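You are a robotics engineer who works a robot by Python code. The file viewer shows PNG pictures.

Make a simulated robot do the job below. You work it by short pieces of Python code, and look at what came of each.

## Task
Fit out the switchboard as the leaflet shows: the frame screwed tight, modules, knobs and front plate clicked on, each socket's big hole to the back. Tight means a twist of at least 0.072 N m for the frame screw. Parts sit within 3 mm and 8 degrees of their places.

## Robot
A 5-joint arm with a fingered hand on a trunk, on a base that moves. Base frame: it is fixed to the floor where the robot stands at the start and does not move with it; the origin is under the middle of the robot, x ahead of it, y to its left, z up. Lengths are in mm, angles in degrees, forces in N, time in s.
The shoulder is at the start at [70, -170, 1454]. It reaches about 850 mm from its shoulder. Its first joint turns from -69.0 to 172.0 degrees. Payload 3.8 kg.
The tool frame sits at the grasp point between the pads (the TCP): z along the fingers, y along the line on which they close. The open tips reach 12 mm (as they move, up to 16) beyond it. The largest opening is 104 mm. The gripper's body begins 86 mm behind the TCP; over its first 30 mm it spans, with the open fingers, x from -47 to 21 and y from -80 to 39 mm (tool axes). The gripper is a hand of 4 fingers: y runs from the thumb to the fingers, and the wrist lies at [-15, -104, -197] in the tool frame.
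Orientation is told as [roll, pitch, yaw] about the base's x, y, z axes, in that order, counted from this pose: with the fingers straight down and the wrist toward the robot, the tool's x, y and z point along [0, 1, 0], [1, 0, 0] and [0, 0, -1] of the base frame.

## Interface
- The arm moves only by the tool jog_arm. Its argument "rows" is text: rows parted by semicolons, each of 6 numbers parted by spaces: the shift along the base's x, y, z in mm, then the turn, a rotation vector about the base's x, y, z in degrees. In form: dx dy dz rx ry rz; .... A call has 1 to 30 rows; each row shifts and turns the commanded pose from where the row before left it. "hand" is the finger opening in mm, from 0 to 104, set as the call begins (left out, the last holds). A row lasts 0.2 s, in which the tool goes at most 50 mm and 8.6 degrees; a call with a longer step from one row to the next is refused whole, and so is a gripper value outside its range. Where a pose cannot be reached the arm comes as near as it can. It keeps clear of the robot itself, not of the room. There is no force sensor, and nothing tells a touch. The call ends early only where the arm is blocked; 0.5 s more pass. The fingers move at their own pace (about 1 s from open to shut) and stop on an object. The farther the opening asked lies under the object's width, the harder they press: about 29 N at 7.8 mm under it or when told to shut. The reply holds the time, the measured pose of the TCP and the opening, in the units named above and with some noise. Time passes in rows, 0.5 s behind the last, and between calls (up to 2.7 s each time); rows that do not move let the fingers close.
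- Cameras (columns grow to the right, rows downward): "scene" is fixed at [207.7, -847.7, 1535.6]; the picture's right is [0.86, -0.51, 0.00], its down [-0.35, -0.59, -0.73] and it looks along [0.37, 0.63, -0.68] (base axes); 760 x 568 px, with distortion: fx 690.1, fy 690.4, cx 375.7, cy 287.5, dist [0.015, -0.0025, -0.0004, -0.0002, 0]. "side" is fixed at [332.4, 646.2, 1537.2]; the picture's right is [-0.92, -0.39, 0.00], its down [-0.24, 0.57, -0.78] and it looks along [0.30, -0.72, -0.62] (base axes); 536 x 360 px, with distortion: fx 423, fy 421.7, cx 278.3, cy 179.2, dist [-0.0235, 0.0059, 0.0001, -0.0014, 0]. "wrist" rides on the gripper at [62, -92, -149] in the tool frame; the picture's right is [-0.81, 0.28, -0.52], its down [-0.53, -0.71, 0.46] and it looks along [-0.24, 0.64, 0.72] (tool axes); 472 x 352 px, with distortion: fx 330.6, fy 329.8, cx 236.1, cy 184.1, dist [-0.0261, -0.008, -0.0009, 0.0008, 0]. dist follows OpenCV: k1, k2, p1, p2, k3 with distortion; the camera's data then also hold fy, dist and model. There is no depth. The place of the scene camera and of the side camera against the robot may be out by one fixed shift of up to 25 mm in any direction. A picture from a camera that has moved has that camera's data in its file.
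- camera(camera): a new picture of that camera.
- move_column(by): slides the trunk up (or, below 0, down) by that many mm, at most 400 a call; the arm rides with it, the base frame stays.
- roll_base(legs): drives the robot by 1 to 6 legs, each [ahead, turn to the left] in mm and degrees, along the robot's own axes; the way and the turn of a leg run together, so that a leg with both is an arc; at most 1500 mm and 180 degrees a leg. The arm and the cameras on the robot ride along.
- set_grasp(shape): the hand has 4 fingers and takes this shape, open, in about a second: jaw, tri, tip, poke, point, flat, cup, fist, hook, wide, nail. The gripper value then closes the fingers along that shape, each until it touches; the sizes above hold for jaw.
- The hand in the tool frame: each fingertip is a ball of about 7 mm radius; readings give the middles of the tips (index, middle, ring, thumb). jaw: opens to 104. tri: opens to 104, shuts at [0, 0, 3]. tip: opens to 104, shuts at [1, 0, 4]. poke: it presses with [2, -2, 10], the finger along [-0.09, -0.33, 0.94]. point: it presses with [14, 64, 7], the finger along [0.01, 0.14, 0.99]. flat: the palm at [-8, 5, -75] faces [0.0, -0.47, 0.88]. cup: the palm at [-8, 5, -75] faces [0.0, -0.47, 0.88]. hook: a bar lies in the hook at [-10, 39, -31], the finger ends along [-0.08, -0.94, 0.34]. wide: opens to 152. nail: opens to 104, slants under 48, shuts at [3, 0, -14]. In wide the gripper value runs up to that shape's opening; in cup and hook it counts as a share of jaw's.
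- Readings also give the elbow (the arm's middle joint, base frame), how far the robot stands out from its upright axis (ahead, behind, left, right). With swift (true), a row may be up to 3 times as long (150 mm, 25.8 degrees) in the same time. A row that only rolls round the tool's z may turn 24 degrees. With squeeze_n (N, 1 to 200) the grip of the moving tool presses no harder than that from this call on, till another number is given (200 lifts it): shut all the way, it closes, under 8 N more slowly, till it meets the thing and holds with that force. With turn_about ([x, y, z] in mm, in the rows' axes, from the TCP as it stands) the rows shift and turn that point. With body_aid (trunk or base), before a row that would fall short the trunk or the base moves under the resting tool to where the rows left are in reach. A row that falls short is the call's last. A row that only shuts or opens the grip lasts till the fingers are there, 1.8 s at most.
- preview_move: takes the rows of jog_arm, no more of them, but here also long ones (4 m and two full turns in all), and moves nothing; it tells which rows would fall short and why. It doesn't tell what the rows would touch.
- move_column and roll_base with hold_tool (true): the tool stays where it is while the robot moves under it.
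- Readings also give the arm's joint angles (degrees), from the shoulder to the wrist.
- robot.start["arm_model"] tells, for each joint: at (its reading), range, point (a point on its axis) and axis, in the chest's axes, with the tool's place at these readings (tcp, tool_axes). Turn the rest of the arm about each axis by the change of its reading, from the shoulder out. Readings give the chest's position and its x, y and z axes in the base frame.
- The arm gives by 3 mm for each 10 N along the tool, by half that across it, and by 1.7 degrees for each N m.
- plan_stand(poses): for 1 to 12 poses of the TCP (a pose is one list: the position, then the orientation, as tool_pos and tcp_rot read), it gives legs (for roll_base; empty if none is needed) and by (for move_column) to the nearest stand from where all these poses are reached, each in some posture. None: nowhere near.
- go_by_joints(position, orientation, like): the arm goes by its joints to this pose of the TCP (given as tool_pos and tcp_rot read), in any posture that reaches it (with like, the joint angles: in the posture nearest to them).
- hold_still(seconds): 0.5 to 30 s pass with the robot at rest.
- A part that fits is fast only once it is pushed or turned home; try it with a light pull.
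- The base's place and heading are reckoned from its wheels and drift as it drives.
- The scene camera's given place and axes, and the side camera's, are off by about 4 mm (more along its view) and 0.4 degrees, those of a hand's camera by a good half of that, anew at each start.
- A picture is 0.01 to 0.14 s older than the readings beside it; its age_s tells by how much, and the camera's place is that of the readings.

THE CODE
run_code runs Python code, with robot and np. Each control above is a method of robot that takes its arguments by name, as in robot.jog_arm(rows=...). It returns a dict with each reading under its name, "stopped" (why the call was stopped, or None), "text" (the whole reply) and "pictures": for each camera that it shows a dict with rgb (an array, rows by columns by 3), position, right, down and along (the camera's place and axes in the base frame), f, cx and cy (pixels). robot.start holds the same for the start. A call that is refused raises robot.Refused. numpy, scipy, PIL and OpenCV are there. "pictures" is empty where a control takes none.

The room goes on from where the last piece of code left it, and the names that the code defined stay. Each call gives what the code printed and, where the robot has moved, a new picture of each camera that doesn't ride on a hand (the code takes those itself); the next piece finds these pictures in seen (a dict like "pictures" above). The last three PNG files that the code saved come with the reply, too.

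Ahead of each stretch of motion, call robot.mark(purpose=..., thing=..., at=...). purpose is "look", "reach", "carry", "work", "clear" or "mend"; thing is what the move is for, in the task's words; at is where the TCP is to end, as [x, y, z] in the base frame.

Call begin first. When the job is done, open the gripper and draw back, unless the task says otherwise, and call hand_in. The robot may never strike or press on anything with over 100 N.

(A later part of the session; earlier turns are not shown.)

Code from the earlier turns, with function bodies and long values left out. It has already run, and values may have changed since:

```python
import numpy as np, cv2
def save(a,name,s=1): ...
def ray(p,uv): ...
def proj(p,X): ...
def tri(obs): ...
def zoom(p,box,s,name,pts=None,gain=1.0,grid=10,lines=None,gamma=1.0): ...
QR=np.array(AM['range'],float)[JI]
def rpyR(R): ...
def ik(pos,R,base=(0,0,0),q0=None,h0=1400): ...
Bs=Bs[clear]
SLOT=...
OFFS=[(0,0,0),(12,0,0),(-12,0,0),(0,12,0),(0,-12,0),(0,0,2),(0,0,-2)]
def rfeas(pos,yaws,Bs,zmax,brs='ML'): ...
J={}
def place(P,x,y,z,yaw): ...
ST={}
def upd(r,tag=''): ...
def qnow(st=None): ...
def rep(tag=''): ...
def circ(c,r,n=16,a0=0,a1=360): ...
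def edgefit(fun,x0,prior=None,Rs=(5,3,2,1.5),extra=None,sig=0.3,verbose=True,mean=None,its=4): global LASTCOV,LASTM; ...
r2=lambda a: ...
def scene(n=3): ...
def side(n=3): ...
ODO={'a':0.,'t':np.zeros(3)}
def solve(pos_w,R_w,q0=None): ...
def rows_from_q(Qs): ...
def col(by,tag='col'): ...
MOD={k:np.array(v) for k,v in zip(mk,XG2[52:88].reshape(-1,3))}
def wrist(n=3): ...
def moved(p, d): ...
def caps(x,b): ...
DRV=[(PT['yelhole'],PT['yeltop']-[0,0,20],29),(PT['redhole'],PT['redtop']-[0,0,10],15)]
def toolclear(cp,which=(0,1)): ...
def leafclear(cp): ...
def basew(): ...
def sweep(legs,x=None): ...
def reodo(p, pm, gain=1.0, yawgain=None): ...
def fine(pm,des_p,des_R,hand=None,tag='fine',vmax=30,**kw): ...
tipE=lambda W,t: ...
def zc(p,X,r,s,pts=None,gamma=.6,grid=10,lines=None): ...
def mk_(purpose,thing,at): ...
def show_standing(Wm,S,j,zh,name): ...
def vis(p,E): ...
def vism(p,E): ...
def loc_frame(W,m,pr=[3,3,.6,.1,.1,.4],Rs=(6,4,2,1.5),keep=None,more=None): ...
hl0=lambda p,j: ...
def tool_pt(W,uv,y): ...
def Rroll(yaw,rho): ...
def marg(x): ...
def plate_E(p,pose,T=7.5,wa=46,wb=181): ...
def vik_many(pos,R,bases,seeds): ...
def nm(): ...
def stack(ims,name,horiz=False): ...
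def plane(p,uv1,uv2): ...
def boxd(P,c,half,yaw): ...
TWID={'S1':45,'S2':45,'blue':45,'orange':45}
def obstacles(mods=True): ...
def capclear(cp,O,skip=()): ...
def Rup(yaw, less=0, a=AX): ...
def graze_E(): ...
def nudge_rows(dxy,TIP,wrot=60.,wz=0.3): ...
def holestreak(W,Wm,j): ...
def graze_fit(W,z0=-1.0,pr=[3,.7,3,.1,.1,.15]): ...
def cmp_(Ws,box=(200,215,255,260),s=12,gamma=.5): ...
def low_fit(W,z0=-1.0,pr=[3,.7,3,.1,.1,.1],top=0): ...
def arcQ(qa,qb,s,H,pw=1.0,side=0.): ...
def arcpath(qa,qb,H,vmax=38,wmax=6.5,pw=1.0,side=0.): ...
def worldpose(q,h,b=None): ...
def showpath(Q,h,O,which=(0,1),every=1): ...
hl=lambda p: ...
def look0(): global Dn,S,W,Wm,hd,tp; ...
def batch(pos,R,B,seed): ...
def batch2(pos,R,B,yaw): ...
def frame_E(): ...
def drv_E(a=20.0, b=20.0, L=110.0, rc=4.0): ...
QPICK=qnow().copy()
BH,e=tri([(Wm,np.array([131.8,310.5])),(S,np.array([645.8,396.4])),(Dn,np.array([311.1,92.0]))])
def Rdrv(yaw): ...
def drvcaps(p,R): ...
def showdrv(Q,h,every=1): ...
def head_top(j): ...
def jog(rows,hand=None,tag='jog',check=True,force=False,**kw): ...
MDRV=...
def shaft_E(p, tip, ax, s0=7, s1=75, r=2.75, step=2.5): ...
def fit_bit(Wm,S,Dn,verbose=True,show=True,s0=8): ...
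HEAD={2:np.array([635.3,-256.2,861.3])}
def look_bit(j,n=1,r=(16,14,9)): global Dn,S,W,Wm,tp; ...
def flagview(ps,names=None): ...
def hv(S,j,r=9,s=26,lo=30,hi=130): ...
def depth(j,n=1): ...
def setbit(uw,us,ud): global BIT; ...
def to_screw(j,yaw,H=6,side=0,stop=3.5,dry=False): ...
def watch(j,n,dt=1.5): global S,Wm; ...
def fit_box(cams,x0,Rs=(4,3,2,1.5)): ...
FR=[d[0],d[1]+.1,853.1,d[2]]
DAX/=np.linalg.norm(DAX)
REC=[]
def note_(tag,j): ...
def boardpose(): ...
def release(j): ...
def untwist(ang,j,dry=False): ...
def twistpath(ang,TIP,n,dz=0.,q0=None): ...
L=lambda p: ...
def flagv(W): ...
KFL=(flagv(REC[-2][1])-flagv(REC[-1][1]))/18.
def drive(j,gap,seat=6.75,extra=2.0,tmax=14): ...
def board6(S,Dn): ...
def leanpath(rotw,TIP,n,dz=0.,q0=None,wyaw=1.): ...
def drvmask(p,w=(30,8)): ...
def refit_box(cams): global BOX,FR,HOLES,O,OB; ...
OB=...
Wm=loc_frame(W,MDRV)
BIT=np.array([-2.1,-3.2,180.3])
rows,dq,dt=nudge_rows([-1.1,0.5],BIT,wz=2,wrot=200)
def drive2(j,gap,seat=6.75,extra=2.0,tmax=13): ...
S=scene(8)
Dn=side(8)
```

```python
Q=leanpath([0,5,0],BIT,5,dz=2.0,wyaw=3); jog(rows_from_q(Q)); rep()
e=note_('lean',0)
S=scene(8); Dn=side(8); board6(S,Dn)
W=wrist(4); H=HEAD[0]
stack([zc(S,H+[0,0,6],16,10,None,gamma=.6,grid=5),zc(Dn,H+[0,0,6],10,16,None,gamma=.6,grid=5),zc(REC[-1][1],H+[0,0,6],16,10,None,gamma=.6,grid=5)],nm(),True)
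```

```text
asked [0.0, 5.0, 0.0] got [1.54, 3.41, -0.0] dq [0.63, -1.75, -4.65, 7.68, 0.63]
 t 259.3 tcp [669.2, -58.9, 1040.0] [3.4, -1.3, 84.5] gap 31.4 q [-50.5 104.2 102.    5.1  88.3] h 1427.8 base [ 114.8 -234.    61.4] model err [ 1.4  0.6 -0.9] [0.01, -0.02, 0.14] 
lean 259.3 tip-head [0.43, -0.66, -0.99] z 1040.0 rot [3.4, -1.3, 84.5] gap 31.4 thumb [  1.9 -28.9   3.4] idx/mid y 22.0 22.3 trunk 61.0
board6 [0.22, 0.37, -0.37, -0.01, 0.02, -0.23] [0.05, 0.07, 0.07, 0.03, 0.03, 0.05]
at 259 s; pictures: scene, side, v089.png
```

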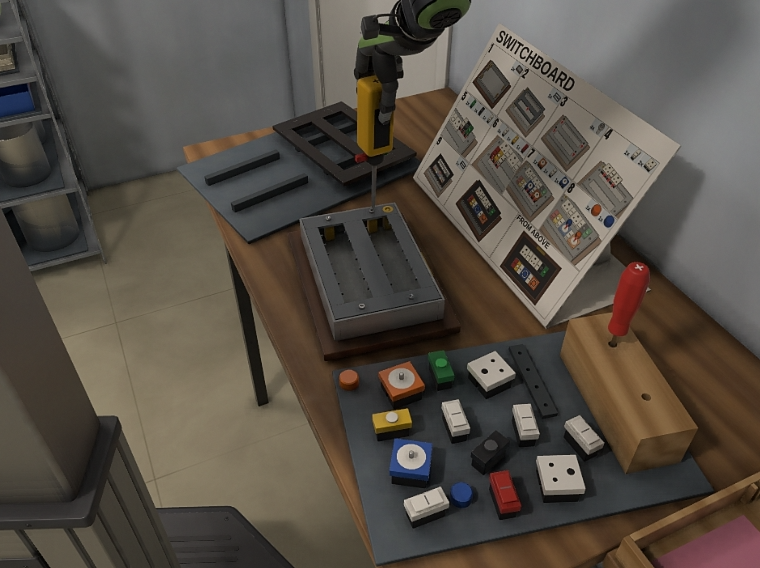

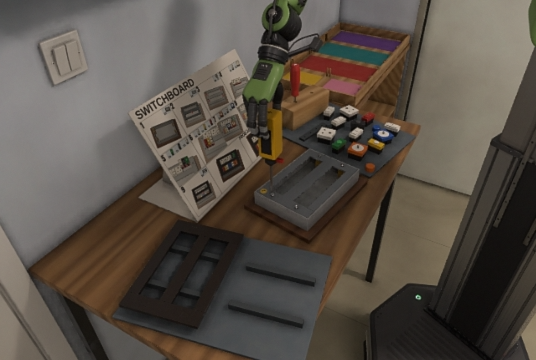

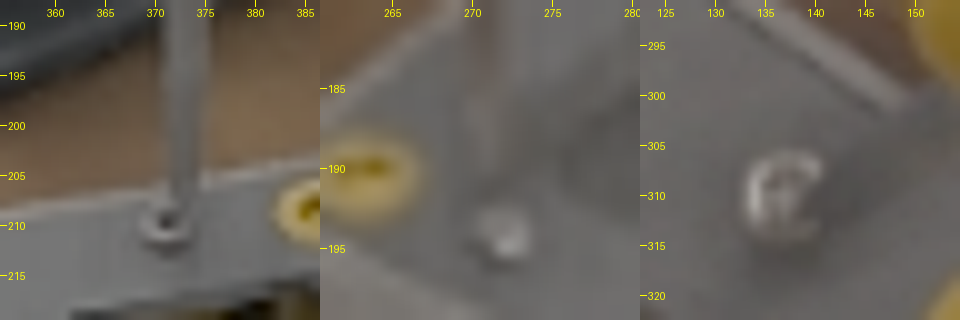

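```python
print(basew(),QPICK,BH,ODO)
```

```text
[ 117.1 -236.    61.1] [-54.9  77.6  36.3  60.5  68.9] [ 740.5 -566.3  877. ] {'a': np.float64(-0.33251662323279874), 't': array([ 3.7, -1.4,  0. ])}
at 259 s; pictures: none, as the robot has not moved
```

```python
b0=basew(); bt=b0.copy(); bt[:2]-=150*np.array([np.cos(np.radians(b0[2])),np.sin(np.radians(b0[2]))])
R=Rdrv(72); x,e=ik(np.array(BH)+[0,0,14]-R@BIT,R,bt,QPICK,1484); print(bt,x,e,marg(x))
def showdrv_b(Q,h,b,every=1):
    for i,q in enumerate(Q):
        if i%every and i!=len(Q)-1: continue
        p,R=worldpose(q,h,b); cp=drvcaps(p,R); ca=caps(np.r_[q,h],b)
        print(i,np.round(p),'tip',np.round(p+R@BIT),np.round(q),'%.0f %s %s'%capclear(cp,OB),'leaf %.0f'%leafclear(cp+ca)[0],'red %.0f %s'%toolclear(cp+ca,(1,)))
print([o[0] for o in OB])
for sd,H in ((-55,15),(-35,15)):
    Q,rows=arcpath(qnow(),x[:5],H,vmax=34,side=sd); print(sd,len(rows)); showdrv_b(Q,1486,bt,2)
sweep([[-150,0]],np.r_[qnow(),1486])
```

```text
[  44.7 -367.4   61.1] [ -54.8   76.8   37.2   59.5   68.  1487. ] 2.4384630897743635 11.195942617116032
['table', 'box', 'board', 'plate', 'rails', 'S1', 'S2', 'green', 'W1', 'W2', 'W3', 'W4', 'black', 'red', 'yellow', 'orange', 'blue', 'block', 'screw0', 'screw1', 'screw2', 'screw3']
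-55 19
0 [ 599. -196. 1099.] tip [ 590. -194.  919.] [-50. 104. 102.   5.  88.] 66 bit box leaf 228 red 287 chuck
2 [ 607. -204. 1100.] tip [ 591. -198.  920.] [-50. 102.  98.  11.  87.] 67 bit box leaf 227 red 280 chuck
4 [ 619. -222. 1100.] tip [ 592. -212.  922.] [-50. 100.  92.  22.  87.] 69 bit box leaf 226 red 262 chuck
6 [ 637. -258. 1100.] tip [ 597. -246.  925.] [-51.  97.  82.  35.  85.] 69 bit screw2 leaf 218 red 225 chuck
8 [ 658. -312. 1099.] tip [ 609. -300.  926.] [-53.  94.  71.  48.  83.] 75 bit screw2 leaf 198 red 171 chuck
10 [ 680. -376. 1096.] tip [ 631. -364.  922.] [-55.  91.  61.  58.  81.] 90 bit S1 leaf 172 red 109 chuck
12 [ 699. -436. 1090.] tip [ 658. -428.  915.] [-57.  87.  52.  62.  77.] 79 bit S1 leaf 158 red 53 chuck
14 [ 715. -487. 1083.] tip [ 686. -482.  905.] [-57.  84.  46.  63.  74.] 45 bit block leaf 160 red 18 chuck
16 [ 727. -526. 1076.] tip [ 712. -525.  897.] [-57.  80.  42.  62.  71.] 19 bit block leaf 170 red 15 chuck
18 [ 736. -553. 1070.] tip [ 733. -555.  890.] [-55.  78.  38.  60.  69.] 12 bit block leaf 183 red 30 chuck
19 [ 739. -563. 1068.] tip [ 741. -566.  888.] [-55.  77.  37.  60.  68.] 10 bit block leaf 188 red 38 chuck
-35 19
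0 [ 599. -196. 1099.] tip [ 590. -194.  919.] [-50. 104. 102.   5.  88.] 66 bit box leaf 228 red 287 chuck
2 [ 610. -204. 1100.] tip [ 596. -198.  920.] [-50. 102.  98.  11.  87.] 67 bit box leaf 223 red 277 chuck
4 [ 627. -222. 1100.] tip [ 603. -213.  922.] [-50. 100.  91.  21.  86.] 69 bit box leaf 216 red 257 chuck
6 [ 648. -258. 1100.] tip [ 614. -246.  924.] [-51.  98.  82.  34.  85.] 67 bit screw2 leaf 205 red 218 chuck
8 [ 672. -310. 1099.] tip [ 630. -298.  924.] [-53.  94.  71.  46.  83.] 72 bit box leaf 184 red 164 chuck
10 [ 693. -371. 1096.] tip [ 651. -360.  921.] [-55.  91.  61.  55.  81.] 90 bit S1 leaf 158 red 101 chuck
12 [ 710. -431. 1090.] tip [ 675. -423.  914.] [-56.  87.  52.  60.  78.] 73 bit block leaf 145 red 44 chuck
14 [ 722. -482. 1083.] tip [ 698. -478.  905.] [-57.  84.  46.  61.  74.] 37 bit block leaf 150 red 9 chuck
16 [ 731. -523. 1076.] tip [ 719. -522.  896.] [-56.  81.  42.  61.  71.] 19 bit block leaf 166 red 10 chuck
18 [ 737. -553. 1070.] tip [ 735. -555.  890.] [-55.  78.  38.  60.  69.] 12 bit block leaf 182 red 29 chuck
19 [ 739. -563. 1068.] tip [ 741. -566.  888.] [-55.  77.  37.  60.  68.] 10 bit block leaf 188 red 38 chuck
legs [[-150.0, 0.0]] end [  44.7 -367.4   61.1] tools 302.0 wrist leaflet 254.22 fing table legs 452.71
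at 259 s; pictures: none, as the robot has not moved
```

```python
for yw in (64,68,72,76,80):
    R=Rdrv(yw); x,e=ik(np.array(BH)+[0,0,-20]-R@BIT,R,bt,QPICK,1450); print(yw,x,r2(e),r2(marg(x)),'tip above block at 1486: %.1f'%(1486-x[5]-20))
for d in (130,150,170):
    bt2=b0.copy(); bt2[:2]-=d*np.array([np.cos(np.radians(b0[2])),np.sin(np.radians(b0[2]))])
    R=Rdrv(72); x,e=ik(np.array(BH)+[0,0,-20]-R@BIT,R,bt2,QPICK,1450); print(d,x,r2(e),r2(marg(x)),'tip above block at 1486: %.1f'%(1486-x[5]-20))
```

```text
64 [ -53.3   74.4   40.3   51.5   72.1 1478.6] 0.01 12.71 tip above block at 1486: -12.6
68 [ -54.    75.6   38.7   55.5   70.  1467.3] 0.0 11.97 tip above block at 1486: -1.3
72 [ -54.8   76.8   37.2   59.5   68.  1455.4] 0.0 11.2 tip above block at 1486: 10.6
76 [ -55.6   78.1   35.5   63.6   65.9 1443. ] 0.0 10.4 tip above block at 1486: 23.0
80 [ -56.4   79.3   33.8   67.7   63.9 1429.9] 0.0 9.57 tip above block at 1486: 36.1
130 [ -55.    75.1   35.4   61.3   66.3 1459.6] 0.0 10.99 tip above block at 1486: 6.4
150 [ -54.8   76.8   37.2   59.5   68.  1455.4] 0.0 11.2 tip above block at 1486: 10.6
170 [ -54.6   78.6   38.7   58.    69.8 1449.8] 0.0 11.41 tip above block at 1486: 16.2
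at 259 s; pictures: none, as the robot has not moved
```

```python
R=Rdrv(74); tgt=np.array(BH)+[0,0,-65]-R@BIT
robot.mark(**mk_('carry','power screwdriver',tgt))
col(1486-ST['chest position'][2]); rep()
r=upd(robot.roll_base(legs=[[-160,0]]),'base'); rep(); print(r['stopped'])
W=wrist(4); S=scene(8); Dn=side(8); board6(S,Dn)
save(W['rgb'],'w.png') if False else None
from PIL import Image
Image.fromarray(np.asarray(W['rgb']).clip(0,255).astype('uint8')).resize((944,704)).save('w_now.png')
```

```text
t 260.6 tcp [668.2, -59.5, 1096.8] [3.5, -1.4, 84.3] gap 31.6 q [-50.5 104.1 102.1   4.9  88.2] h 1483.8 base [ 116.3 -233.9   61.4] model err [-0.7  0.1  0.5] [0.09, 0.13, 0.0] 
 t 262.6 tcp [590.6, -201.0, 1097.8] [3.4, -1.3, 84.4] gap 31.4 q [-50.5 104.2 102.2   4.9  88.3] h 1485.8 base [  39.2 -376.5   61.5] model err [-0.2 -0.1 -0.9] [0.01, -0.03, -0.05] 
None
board6 [0.38, 0.68, -0.65, 0.03, 0.06, -0.26] [0.05, 0.08, 0.07, 0.03, 0.03, 0.05]
at 263 s; pictures: scene, side, w_now.png
```

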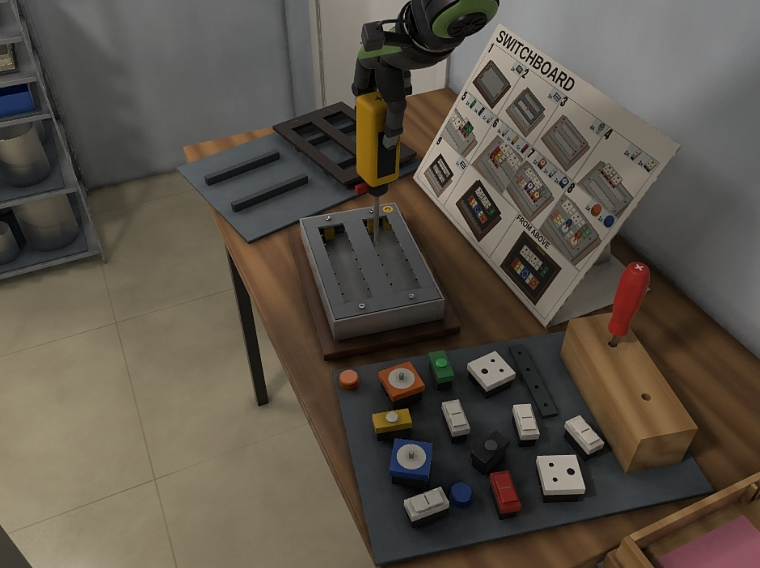

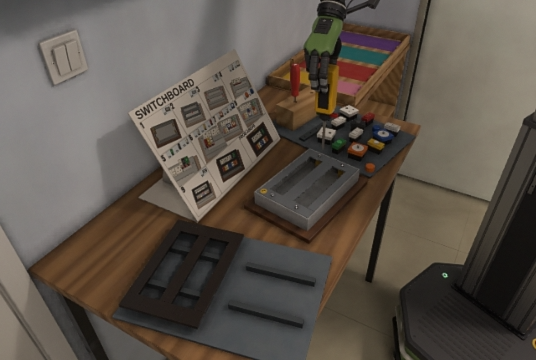

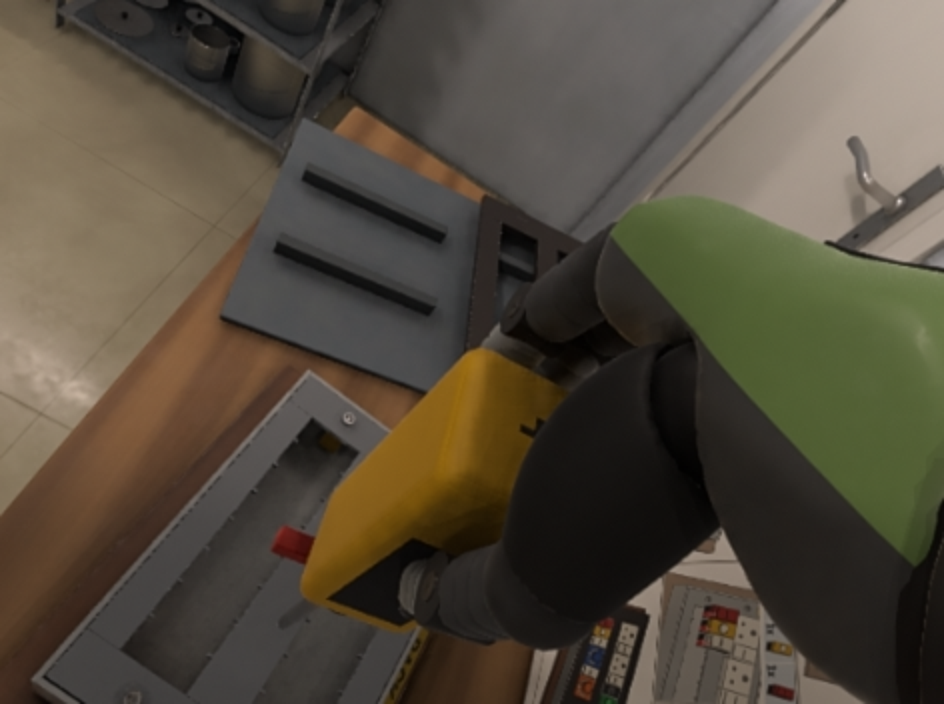

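```python
Wm=loc_frame(W,MDRV,pr=[6,6,.6,.1,.1,.6],Rs=(10,6,4,2,1.5)); reodo(W,Wm,1.0,0.5); print(basew())
R=Rdrv(74); x,e=solve(np.array(BH)+[0,0,0]-R@BIT,R,QPICK); print(x,e,'tip above',1485.8-x[5])
Q,rows=arcpath(qnow(),x[:5],15,vmax=34,side=-68); print(len(rows)); showdrv(Q,1485.8,1)
```

```text
fit [(101, 88), (101, 101), (0, 0)]
[-1.02, -1.0, 0.74, 0.02, 0.02, -0.13] tcp [ 592.2 -206.7 1098.2] [ 3.4 -1.3 84. ]
[  39.5 -378.5   61.1]
[ -55.1   78.4   37.5   60.4   68.  1467.3] 0.00010246125431041965 tip above 18.452494063203403
19
0 [ 593. -207. 1099.] tip [ 584. -205.  919.] [-50. 104. 102.   5.  88.] 66 bit box leaf 232 red 281 chuck
1 [ 595. -209. 1100.] tip [ 584. -205.  920.] [-50. 103. 101.   8.  88.] 66 bit box leaf 233 red 279 chuck
2 [ 599. -213. 1100.] tip [ 583. -207.  921.] [-50. 102.  99.  11.  87.] 67 bit box leaf 234 red 276 chuck
3 [ 603. -220. 1101.] tip [ 582. -212.  922.] [-50. 101.  96.  16.  87.] 69 bit box leaf 235 red 270 chuck
4 [ 609. -231. 1101.] tip [ 580. -221.  924.] [-50. 100.  92.  22.  87.] 70 bit box leaf 236 red 260 chuck
5 [ 616. -246. 1102.] tip [ 580. -235.  926.] [-51.  99.  88.  29.  86.] 72 bit box leaf 236 red 245 chuck
6 [ 625. -267. 1102.] tip [ 581. -255.  928.] [-51.  98.  83.  36.  85.] 73 bit screw2 leaf 230 red 226 chuck
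7 [ 635. -292. 1102.] tip [ 585. -280.  929.] [-52.  96.  77.  44.  85.] 75 bit screw2 leaf 222 red 201 chuck
8 [ 646. -321. 1102.] tip [ 592. -309.  930.] [-53.  95.  72.  50.  83.] 83 bit box leaf 211 red 174 chuck
9 [ 657. -352. 1101.] tip [ 602. -340.  930.] [-54.  93.  66.  56.  82.] 95 bit green leaf 199 red 144 chuck
10 [ 668. -384. 1100.] tip [ 615. -373.  928.] [-56.  91.  61.  60.  81.] 93 bit green leaf 186 red 113 chuck
11 [ 679. -415. 1098.] tip [ 629. -405.  925.] [-56.  89.  56.  63.  79.] 89 bit S1 leaf 177 red 85 chuck
12 [ 690. -444. 1095.] tip [ 645. -435.  921.] [-57.  88.  52.  64.  77.] 85 bit S1 leaf 171 red 60 chuck
13 [ 699. -469. 1092.] tip [ 661. -462.  916.] [-58.  86.  49.  65.  76.] 75 bit block leaf 169 red 40 chuck
14 [ 708. -492. 1089.] tip [ 678. -487.  912.] [-58.  85.  46.  65.  74.] 54 bit block leaf 170 red 27 chuck
15 [ 716. -512. 1086.] tip [ 693. -509.  907.] [-57.  83.  43.  64.  73.] 36 bit block leaf 173 red 21 chuck
16 [ 724. -528. 1083.] tip [ 708. -527.  904.] [-57.  82.  42.  63.  71.] 26 bit block leaf 177 red 21 chuck
17 [ 730. -542. 1080.] tip [ 721. -543.  900.] [-56.  80.  40.  62.  70.] 23 bit block leaf 181 red 26 chuck
18 [ 735. -554. 1078.] tip [ 732. -556.  898.] [-56.  79.  39.  61.  69.] 20 bit block leaf 186 red 32 chuck
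19 [ 739. -563. 1076.] tip [ 741. -566.  895.] [-55.  78.  38.  60.  68.] 18 bit block leaf 190 red 38 chuck
at 263 s; pictures: none, as the robot has not moved
```

```python
r=jog(rows); rep()
W=wrist(6); S=scene(16); Dn=side(16)
tp=tipE(W,[BIT])[0]; print('tip by kinematics',tp,'BH',BH)
a=-(W['tR']@DAX); BHa=np.array(BH)
L=lambda p:[proj(p,circ(BHa,5,24)[:,:3]),proj(p,circ(tp+7*a,2.9,24)[:,:3]),proj(p,np.array([tp,tp+60*a]))]
ims=[]
for p,rr,s in zip((W,S,Dn),(32,32,20),(5,5,8)):
    ims+=[zc(p,BHa+[0,0,20],rr,s,None,gamma=.6,grid=10),zc(p,BHa+[0,0,20],rr,s,None,lines=L(p),gamma=.6,grid=10)]
stack(ims,nm(),True)
Image.fromarray(np.asarray(W['rgb']).clip(0,255).astype('uint8')).resize((944,704)).save('w_now.png')
```

```text
t 267.4 tcp [739.9, -555.1, 1075.4] [-0.2, -0.1, 74.7] gap 32.1 q [-55.2  78.5  37.6  60.2  67.7] h 1487.2 base [  38.4 -376.4   61.5] model err [ 0.7  1.4 -0.9] [0.05, 0.03, 0.04] 
tip by kinematics [ 740.8 -566.5  895.4] BH [ 740.5 -566.3  877. ]
at 267 s; pictures: scene, side, v090.png, w_now.png
```

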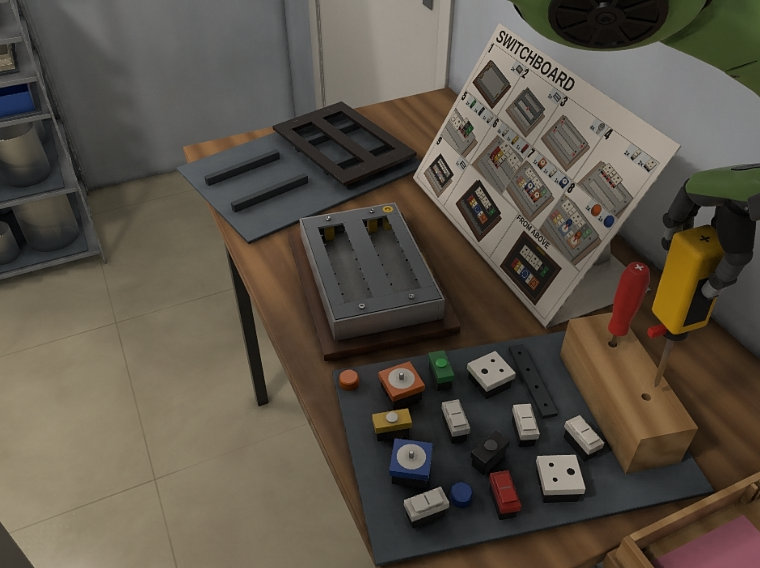

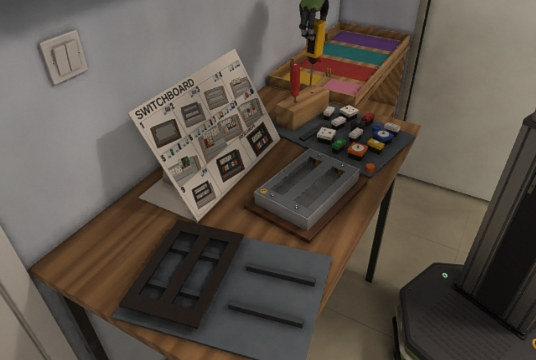

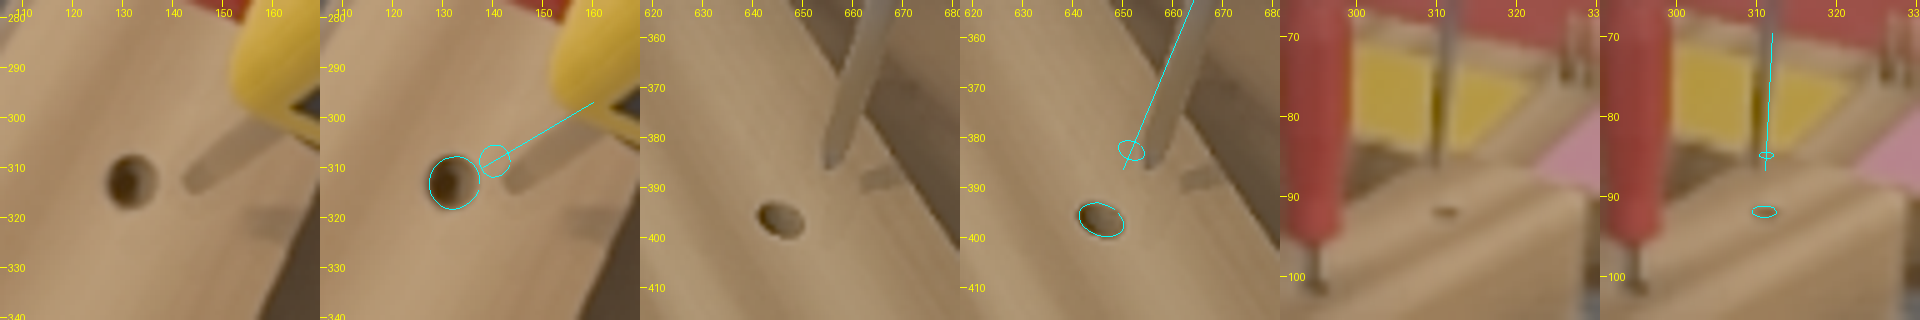

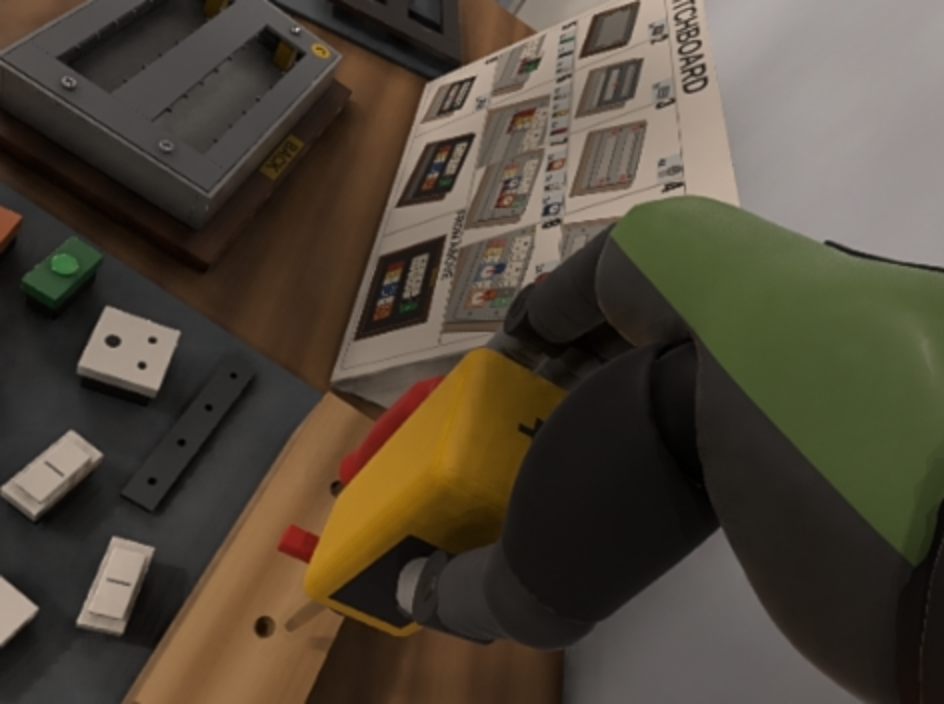

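```python
d=edgefit(lambda d:[(moved(W,np.r_[d,0,0,0,0]),circ(BHa,5,24),0,None)],np.zeros(2),[3,3],Rs=(2,1.5)); print(d); Wm=moved(W,np.r_[d,0,0,0,0])
stack([zoom(Wm,(125,290,170,325),14,None,gamma=.7,grid=5),zoom(S,(635,335,680,405),7,None,gamma=.7,grid=5),zoom(Dn,(298,58,322,96),13,None,gamma=.7,grid=5)],nm(),True)
```

```text
fit [(24, 24)]
[ 0.4 -0. ]
at 267 s; pictures: v091.png
```

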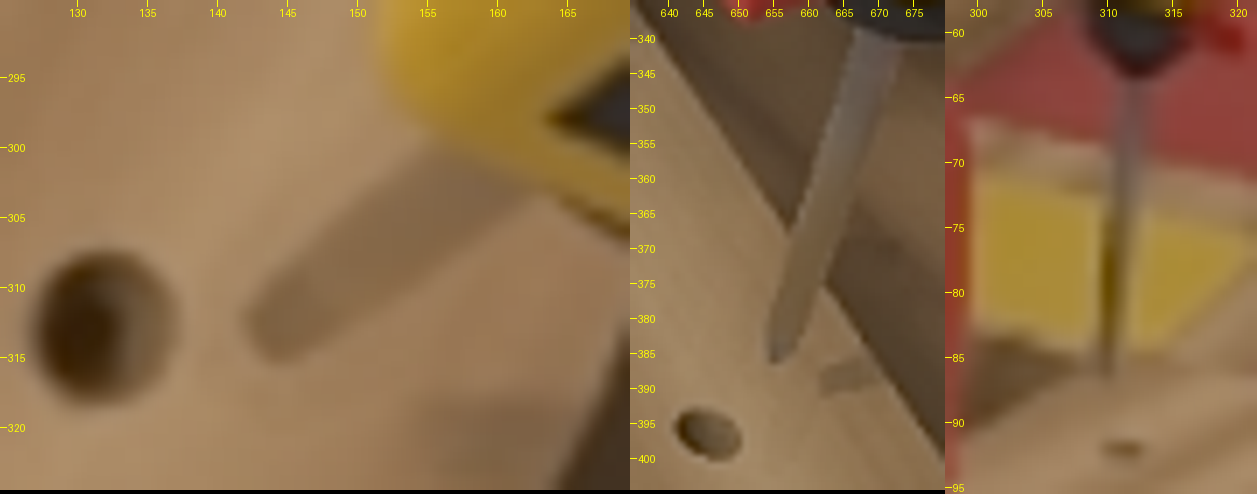

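```python
X,res=tri([(Wm,np.array([143.3,313.6])),(S,np.array([655.1,385.6])),(Dn,np.array([309.8,86.5]))]); print(X,res)
# shaft direction from the planes through the shaft's image lines
def lineplane(p,uv1,uv2):
    n=np.cross(ray(p,np.array(uv1,float))[0],ray(p,np.array(uv2,float))[0]); return n/np.linalg.norm(n)
N=np.array([lineplane(Wm,(145.2,312),(159,301.8)),lineplane(S,(656.3,381),(669.7,341)),lineplane(Dn,(310.1,81),(311.9,65))])
ax=np.linalg.svd(N)[2][-1]; ax*=-np.sign(ax[2]); print('axis',ax,N@ax)
B2=Wm['tR'].T@(X-Wm['tp']); D2=Wm['tR'].T@ax; print(B2,D2,BIT,DAX)
```

```text
[ 746.7 -568.5  894.8] [array([-0.1, -0.3]), array([0. , 0.3]), array([-0.1, -0.1])]
axis [ 0.1 -0.  -1. ] [ 0. -0.  0.]
[ -8.   -3.7 180.8] [-0.1  0.   1. ] [ -2.1  -3.2 180.3] [ 0. -0.  1.]
at 267 s; pictures: none, as the robot has not moved
```

```python
print(np.round(ax,4).tolist(),np.round(D2,4).tolist(), 'from the grip point', np.round((B2-np.array([-2.1,-2.5,0]))/181,4).tolist())
BIT=B2.copy(); DAX=0.5*D2+0.5*(B2-np.array([-2.1,-2.5,0]))/181; DAX/=np.linalg.norm(DAX); print(DAX.tolist())
for yw in (72,74,76):
    R=Rdrv(yw); xa,_=solve(Wm['tp'],Wm['tR']); xb,e=solve(BHa+[0,0,10]-R@BIT,R,xa[:5]); print(yw,xa,xb,e,rpyR(R))
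```

```text
[0.0642, -0.0169, -0.9978] [-0.0628, 0.0007, 0.998] from the grip point [-0.0324, -0.0066, 0.9991]
[-0.0476097611218197, -0.002931502604515777, 0.9988617106178427]
72 [ -55.2   78.7   37.5   60.4   67.9 1484.4] [ -55.2   79.7   34.7   64.2   72.5 1460.5] 0.0009551555787588793 [ 2.7 -0.2 72. ]
74 [ -55.2   78.7   37.5   60.4   67.9 1484.4] [ -55.6   80.4   33.8   66.3   71.5 1453.7] 0.0037439447393913076 [ 2.7 -0.2 74. ]
76 [ -55.2   78.7   37.5   60.4   67.9 1484.4] [ -56.    81.    32.8   68.4   70.5 1446.7] 0.00930609672924451 [ 2.7 -0.2 76. ]
at 267 s; pictures: none, as the robot has not moved
```

```python
DAX=0.75*D2+0.25*(B2-np.array([-2.1,-2.5,0]))/181; DAX/=np.linalg.norm(DAX)
R=Rdrv(71); dh=fine(Wm,BHa+[0,0,7]-R@BIT,R,vmax=12); col(dh); rep()
W=wrist(6); S=scene(16); Dn=side(16)
d=edgefit(lambda d:[(moved(W,np.r_[d,0,0,0,0]),circ(BHa,5,24,),0,None)],np.zeros(2),[3,3],Rs=(3,2,1.5)); print(d); Wm=moved(W,np.r_[d,0,0,0,0])
tp=tipE(Wm,[BIT])[0]; print('tip',tp-BHa); a=-(Wm['tR']@DAX)
ims=[]
for p,rr,s in zip((Wm,S,Dn),(20,32,20),(8,5,8)):
    ims+=[zc(p,BHa+[0,0,14],rr,s,None,gamma=.6,grid=10),zc(p,BHa+[0,0,14],rr,s,None,lines=L(p),gamma=.6,grid=10)]
stack(ims,nm(),True)
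```

```text
rows [[2.16, -0.55, 8.99, 0.52, 1.6, -1.64], [2.0, -0.42, 9.19, 0.5, 1.61, -1.64]] dh -28.8
 t 269.3 tcp [742.9, -557.7, 1066.0] [3.1, -0.2, 71.1] gap 32.0 q [-55.   79.5  34.4  64.   73.7] h 1458.4 base [  38.7 -376.3   61.5] model err [-0.8  0.2  0.5] [-0.06, -0.09, 0.07] 
fit [(24, 18)]
[1.4 0.2]
tip [-0.5 -0.6  7.9]
at 269 s; pictures: scene, side, v092.png
```

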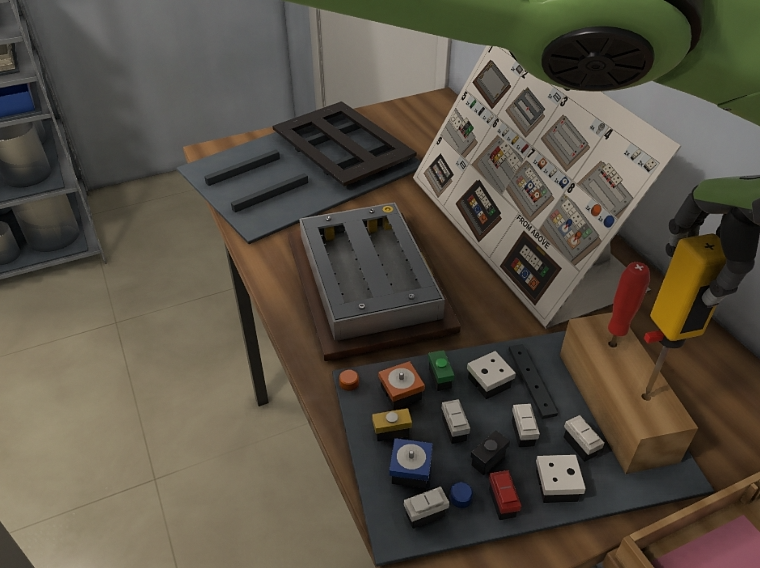

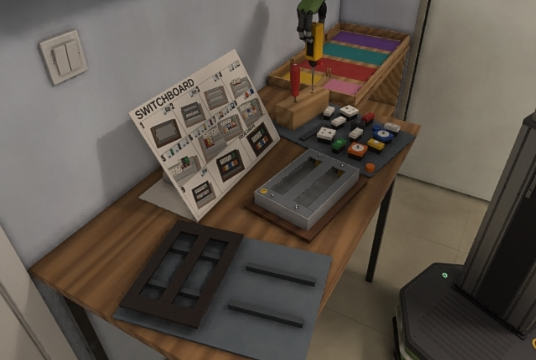

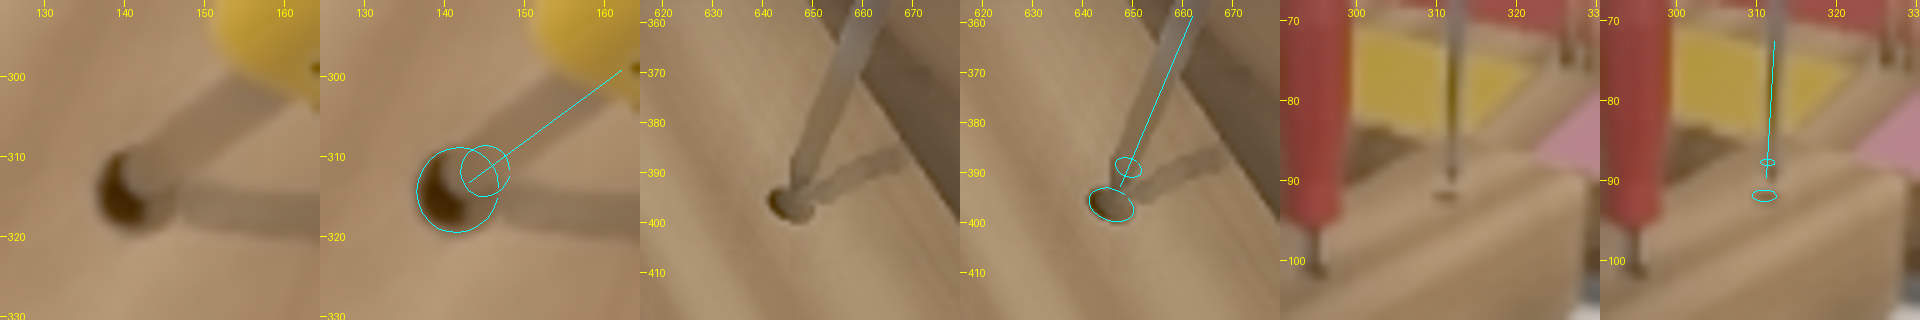

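```python
stack([zoom(Wm,(128,292,165,325),14,None,gamma=.7,grid=5),zoom(S,(630,340,675,405),7,None,gamma=.7,grid=5),zoom(Dn,(298,62,322,98),13,None,gamma=.7,grid=5)],nm(),True)
X,res=tri([(Wm,np.array([141.6,313.0])),(S,np.array([646.4,393.6])),(Dn,np.array([312.0,89.8]))]); print(X-BHa,res)
```

```text
[-2.5 -0.7  8. ] [array([-0.4,  0.2]), array([ 0.1, -0.2]), array([-0.1,  0. ])]
at 269 s; pictures: v093.png
```

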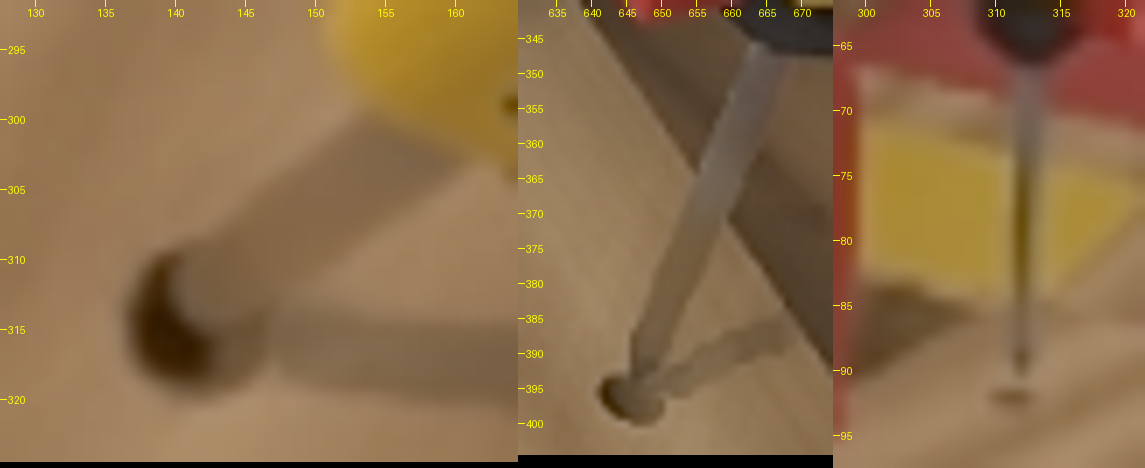

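```python
BIT=Wm['tR'].T@(X-Wm['tp'])
rows,dq,dt=nudge_rows([2.2,0.6],BIT); print(rows,dq,dt); jog(rows); rep()
z0=ST['tool_pos'][2]; h0=ST['chest position'][2]
dz=8+dt[2]
col(-(dz+25)); rep()
print('sunk',z0-ST['tool_pos'][2],'trunk',h0-ST['chest position'][2])
if abs((z0-ST['tool_pos'][2])-(dz+25))<3:
    col(-38.5); rep(); print('sunk',z0-ST['tool_pos'][2],'trunk',h0-ST['chest position'][2])
```

```text
[[ 1.5  0.7  0.6 -0.  -0.2 -0. ]] [ 0.1  0.1 -0.  -0.2 -0. ] [2.2 0.6 0.5]
 t 269.9 tcp [743.8, -556.5, 1066.1] [3.2, -0.1, 71.0] gap 31.7 q [-54.9  79.6  34.5  63.9  73.9] h 1458.4 base [  39.1 -376.3   61.5] model err [-0.9 -0.2  0.4] [-0.21, -0.01, 0.05] 
 t 270.9 tcp [745.6, -556.9, 1033.3] [3.1, -0.2, 71.0] gap 31.9 q [-54.9  79.8  34.1  64.3  73.9] h 1423.5 base [  38.4 -376.    61.5] model err [ 0.1 -0.5 -0.1] [-0.09, -0.02, -0.11] 
sunk 32.799999999999955 trunk 34.90000000000009
 t 272.1 tcp [746.5, -557.9, 995.3] [3.1, -0.1, 71.0] gap 32.6 q [-55.   79.8  34.3  63.9  73.9] h 1386.1 base [  37.5 -374.8   61.5] model err [ 1.7 -2.5  0.3] [0.0, 0.09, 0.0] 
sunk 70.79999999999995 trunk 72.30000000000018
at 272 s; pictures: scene, side
```

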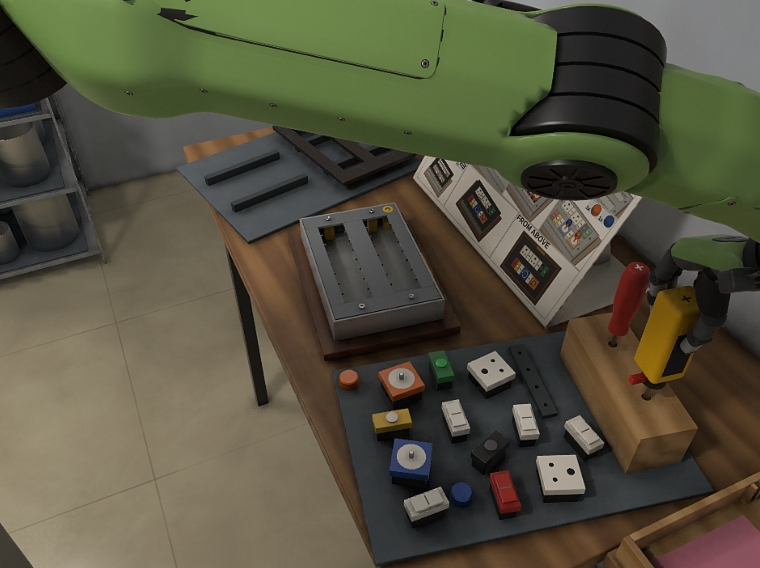

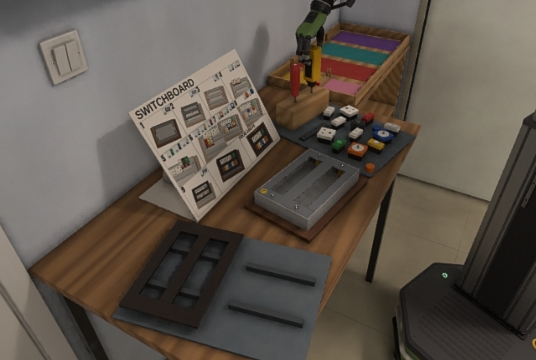

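```python
S0_=S; S=scene(8); W=wrist(4)
stack([zoom(S0_,(550,230,760,490),3,None,gamma=.7,grid=20),zoom(S,(550,230,760,490),3,None,gamma=.7,grid=20),zoom(W,(60,120,320,352),3,None,gamma=.7,grid=20)],nm(),True)
print(ST['fingertips'])
```

```text
[[7.6, 22.3, 4.4], [-9.1, 22.7, 4.4], [-25.6, -4.0, -65.4], [0.6, -28.3, 3.3]]
at 272 s; pictures: v094.png
```

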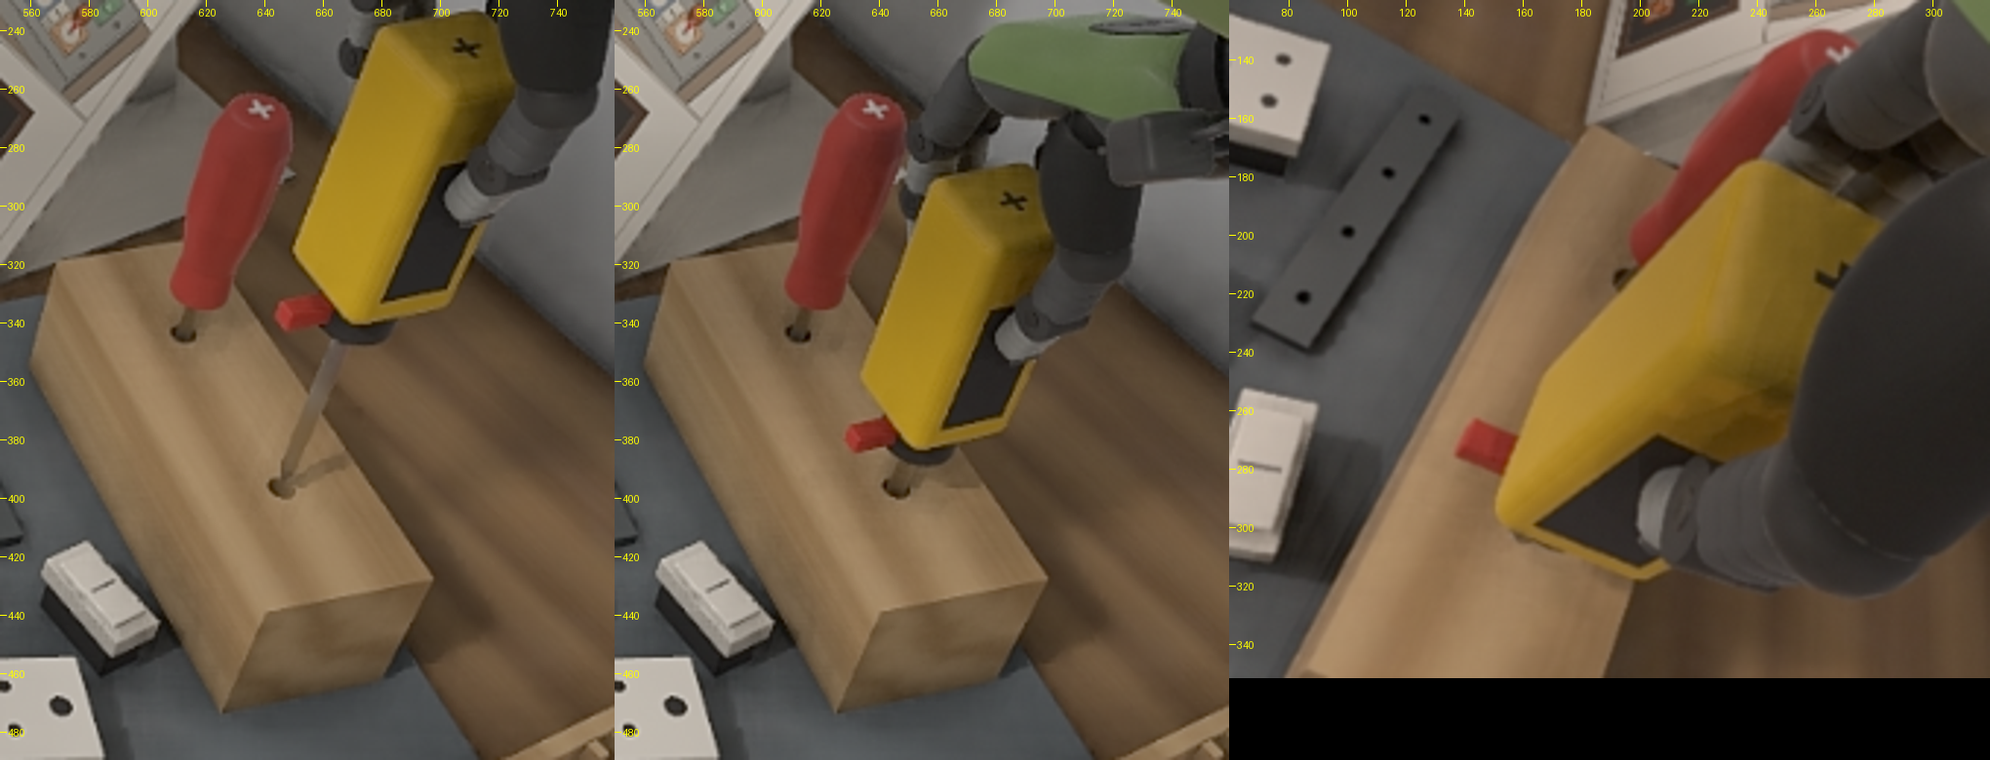

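```python
print(QR,TWID,MOD,type(J),np.shape(Bs),DRV)
```

```text
[[ -66.  170.]
 [ -23.  147.]
 [   2.  144.]
 [-115.  115.]
 [-172.  172.]] {'S1': 45, 'S2': 45, 'blue': 45, 'orange': 45} {'S1': array([ 637.1, -413.7,  178.6]), 'S2': array([ 610.7, -576.3,  -28.4]), 'green': array([ 585.3, -374.3,   73.1]), 'W1': array([ 554.2, -451.2,   72.5]), 'W2': array([ 624.1, -499.3,   64. ]), 'W3': array([ 671.6, -549.3,   86.4]), 'W4': array([ 459.4, -529.4,   -8.6]), 'black': array([ 563.2, -508.8,   13.5]), 'red': array([ 542.9, -561.4,   69.7]), 'yellow': array([ 484.7, -415.4,  -19.1]), 'orange': array([ 527.7, -368.5,   -6.8]), 'blue': array([ 475.8, -472.8,  -39.4])} <class 'dict'> (281151, 3) [(array([ 739.5, -566.6,  877.8]), array([ 742.4, -565.2, 1012.7]), 29), (array([ 765.9, -485.9,  877.4]), array([ 768.7, -484. ,  994.6]), 15)]
at 272 s; pictures: none, as the robot has not moved
```

```python
print(J.keys(), [type(v) for v in J.values()][:2]); print(Bs.min(0),Bs.max(0))
print(ST['stands out'], robot.start['text'][:1500])
```

```text
dict_keys(['frame', 'plate', 'S1', 'S2', 'black', 'green', 'red', 'yellow', 'blue', 'orange', 'W1Wa', 'W1Wb', 'W1Wc', 'W1Wd', 'W2Wa', 'W2Wb', 'W2Wc', 'W2Wd', 'W3Wa', 'W3Wb', 'W3Wc', 'W3Wd', 'W4Wa', 'W4Wb', 'W4Wc', 'W4Wd']) [<class 'numpy.ndarray'>, <class 'numpy.ndarray'>]
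[-100. -700.  -30.] [240. 500. 130.]
[272.0, 272.0, 309.0, 798.0] clock: 0.0
tool_pos: [351.0, -562.2, 1005.5]
tcp_rot: [0.0, 0.0, 0.0]
finger_gap: 103.7
shape: jaw
fingertips: [[5.6, 58.1, 2.8], [-11.6, 58.9, 4.1], [-27.6, 59.0, 0.5], [-0.1, -58.9, 2.3]]
joint angles: [-53.0, 88.5, 0.0, 82.2, 0.0, 7.8, 88.5]
elbow: [78.9, -510.1, 1423.5]
trunk travel left (down, up): [-907.0, 33.0]
robot x, y, heading: [-0.9, -4.0, 0.2]
stands out: [426.0, 272.0, 309.0, 617.0]
chest position: [0.9, -1.0, 1454.3]
chest axes: [[1.0, 0.0, 0.0], [0.0, 1.0, 0.0003], [0.0, -0.0003, 1.0]]
at 272 s; pictures: none, as the robot has not moved
```

```python
import itertools, time
print(OFFS)
t0=time.time()
S=scene(8); Dn=side(8)
FY=FR[3]
slot=lambda k:place([[*SLOT[k],0]],*FR)[0]
F={}
for k in MOD:
    if k[0]=='S':
        for i in range(4): F[('p',k,i)]=rfeas(MOD[k],MOD[k][2]+90*i,Bs,905)
    else: F[('p',k)]=rfeas(MOD[k],[MOD[k][2],MOD[k][2]+180],Bs,905)
for k in SLOT:
    if k[0]=='S':
        for i in range(4): F[('q',k,i)]=rfeas(slot(k),FY+90*i,Bs,915)
    else: F[('q',k)]=rfeas(slot(k),[FY,FY+180],Bs,915)
KN={'blue':np.array([487,-547.]),'orange':np.array([477.6,-319.2])}
for k in KN:
    F[('kp',k)]=rfeas(KN[k],np.arange(-180,180,20),Bs,900); F[('kq',k)]=rfeas(slot(k),np.arange(-180,180,20),Bs,915)
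print(time.time()-t0)
for k,v in F.items():
    print(k,v.sum(), *( [Bs[v].min(0),Bs[v].max(0)] if v.any() else []))
```

```text
[(0, 0, 0), (12, 0, 0), (-12, 0, 0), (0, 12, 0), (0, -12, 0), (0, 0, 2), (0, 0, -2)]
22.674604177474976
('p', 'S1', 0) 0
('p', 'S1', 1) 2469 [-100. -310.   -4.] [240. 270.  46.]
('p', 'S1', 2) 22221 [-100. -700.  -20.] [240. 270.  84.]
('p', 'S1', 3) 28785 [-100. -700.   -6.] [230. 100. 116.]
('p', 'S2', 0) 7773 [-100. -700.  -24.] [240. 170.  74.]
('p', 'S2', 1) 32808 [-100. -700.  -10.] [230.  20. 100.]
('p', 'S2', 2) 85 [ -20. -700.   40.] [  90. -590.   58.]
('p', 'S2', 3) 639 [  50. -180.   -4.] [240. 130.  18.]
('p', 'green') 41082 [-100. -700.  -14.] [240. 340. 118.]
('p', 'W1') 35524 [-100. -700.  -16.] [240. 270. 112.]
('p', 'W2') 37397 [-100. -700.   -8.] [240. 180. 106.]
('p', 'W3') 20617 [-100. -700.   -4.] [240. 150. 106.]
('p', 'W4') 27566 [-100. -700.  -30.] [240. 230. 102.]
('p', 'black') 30417 [-100. -700.  -22.] [240. 190.  86.]
('p', 'red') 30592 [-100. -700.  -16.] [240. 190.  92.]
('p', 'yellow') 22152 [-100. -700.  -30.] [240. 360. 102.]
('p', 'orange') 27102 [-100. -700.  -30.] [240. 370.  96.]
('p', 'blue') 10039 [-100. -700.  -30.] [240. 310.  88.]
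('q', 'S2', 0) 12693 [-100. -680.  -18.] [240. 500. 110.]
('q', 'S2', 1) 50808 [-100. -700.    0.] [240. 430. 130.]
('q', 'S2', 2) 252 [  60. -500.   54.] [ 200. -250.   92.]
('q', 'S2', 3) 839 [-10. 160.   0.] [230. 500.  32.]
('q', 'Wa') 14070 [-100. -700.  -18.] [240. 500. 108.]
('q', 'S1', 0) 14776 [-100. -700.  -18.] [240. 500. 106.]
('q', 'S1', 1) 50419 [-100. -700.   -2.] [240. 360. 130.]
('q', 'S1', 2) 189 [  40. -560.   54.] [ 190. -310.   90.]
('q', 'S1', 3) 995 [-30.  90.  -2.] [230. 500.  32.]
('q', 'Wb') 15570 [-100. -700.  -18.] [240. 500. 104.]
('q', 'black') 15892 [-100. -700.  -18.] [240. 500. 102.]
('q', 'green') 16110 [-100. -700.  -18.] [240. 500. 100.]
('q', 'red') 15169 [-100. -680.  -24.] [230. 500. 114.]
('q', 'yellow') 16303 [-100. -700.  -24.] [230. 500. 114.]
('q', 'Wc') 17509 [-100. -700.  -26.] [230. 500. 112.]
('q', 'blue') 19148 [-100. -700.  -24.] [230. 500. 116.]
('q', 'Wd') 20482 [-100. -700.  -24.] [230. 500. 116.]
('q', 'orange') 21225 [-100. -700.  -24.] [230. 500. 108.]
('kp', 'blue') 63986 [-100. -700.  -30.] [240. 240. 114.]
('kq', 'blue') 87186 [-100. -700.  -26.] [240. 500. 130.]
('kp', 'orange') 75929 [-100. -700.  -30.] [240. 500. 130.]
('kq', 'orange') 84486 [-100. -700.  -26.] [240. 500. 130.]
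at 272 s; pictures: none, as the robot has not moved
```

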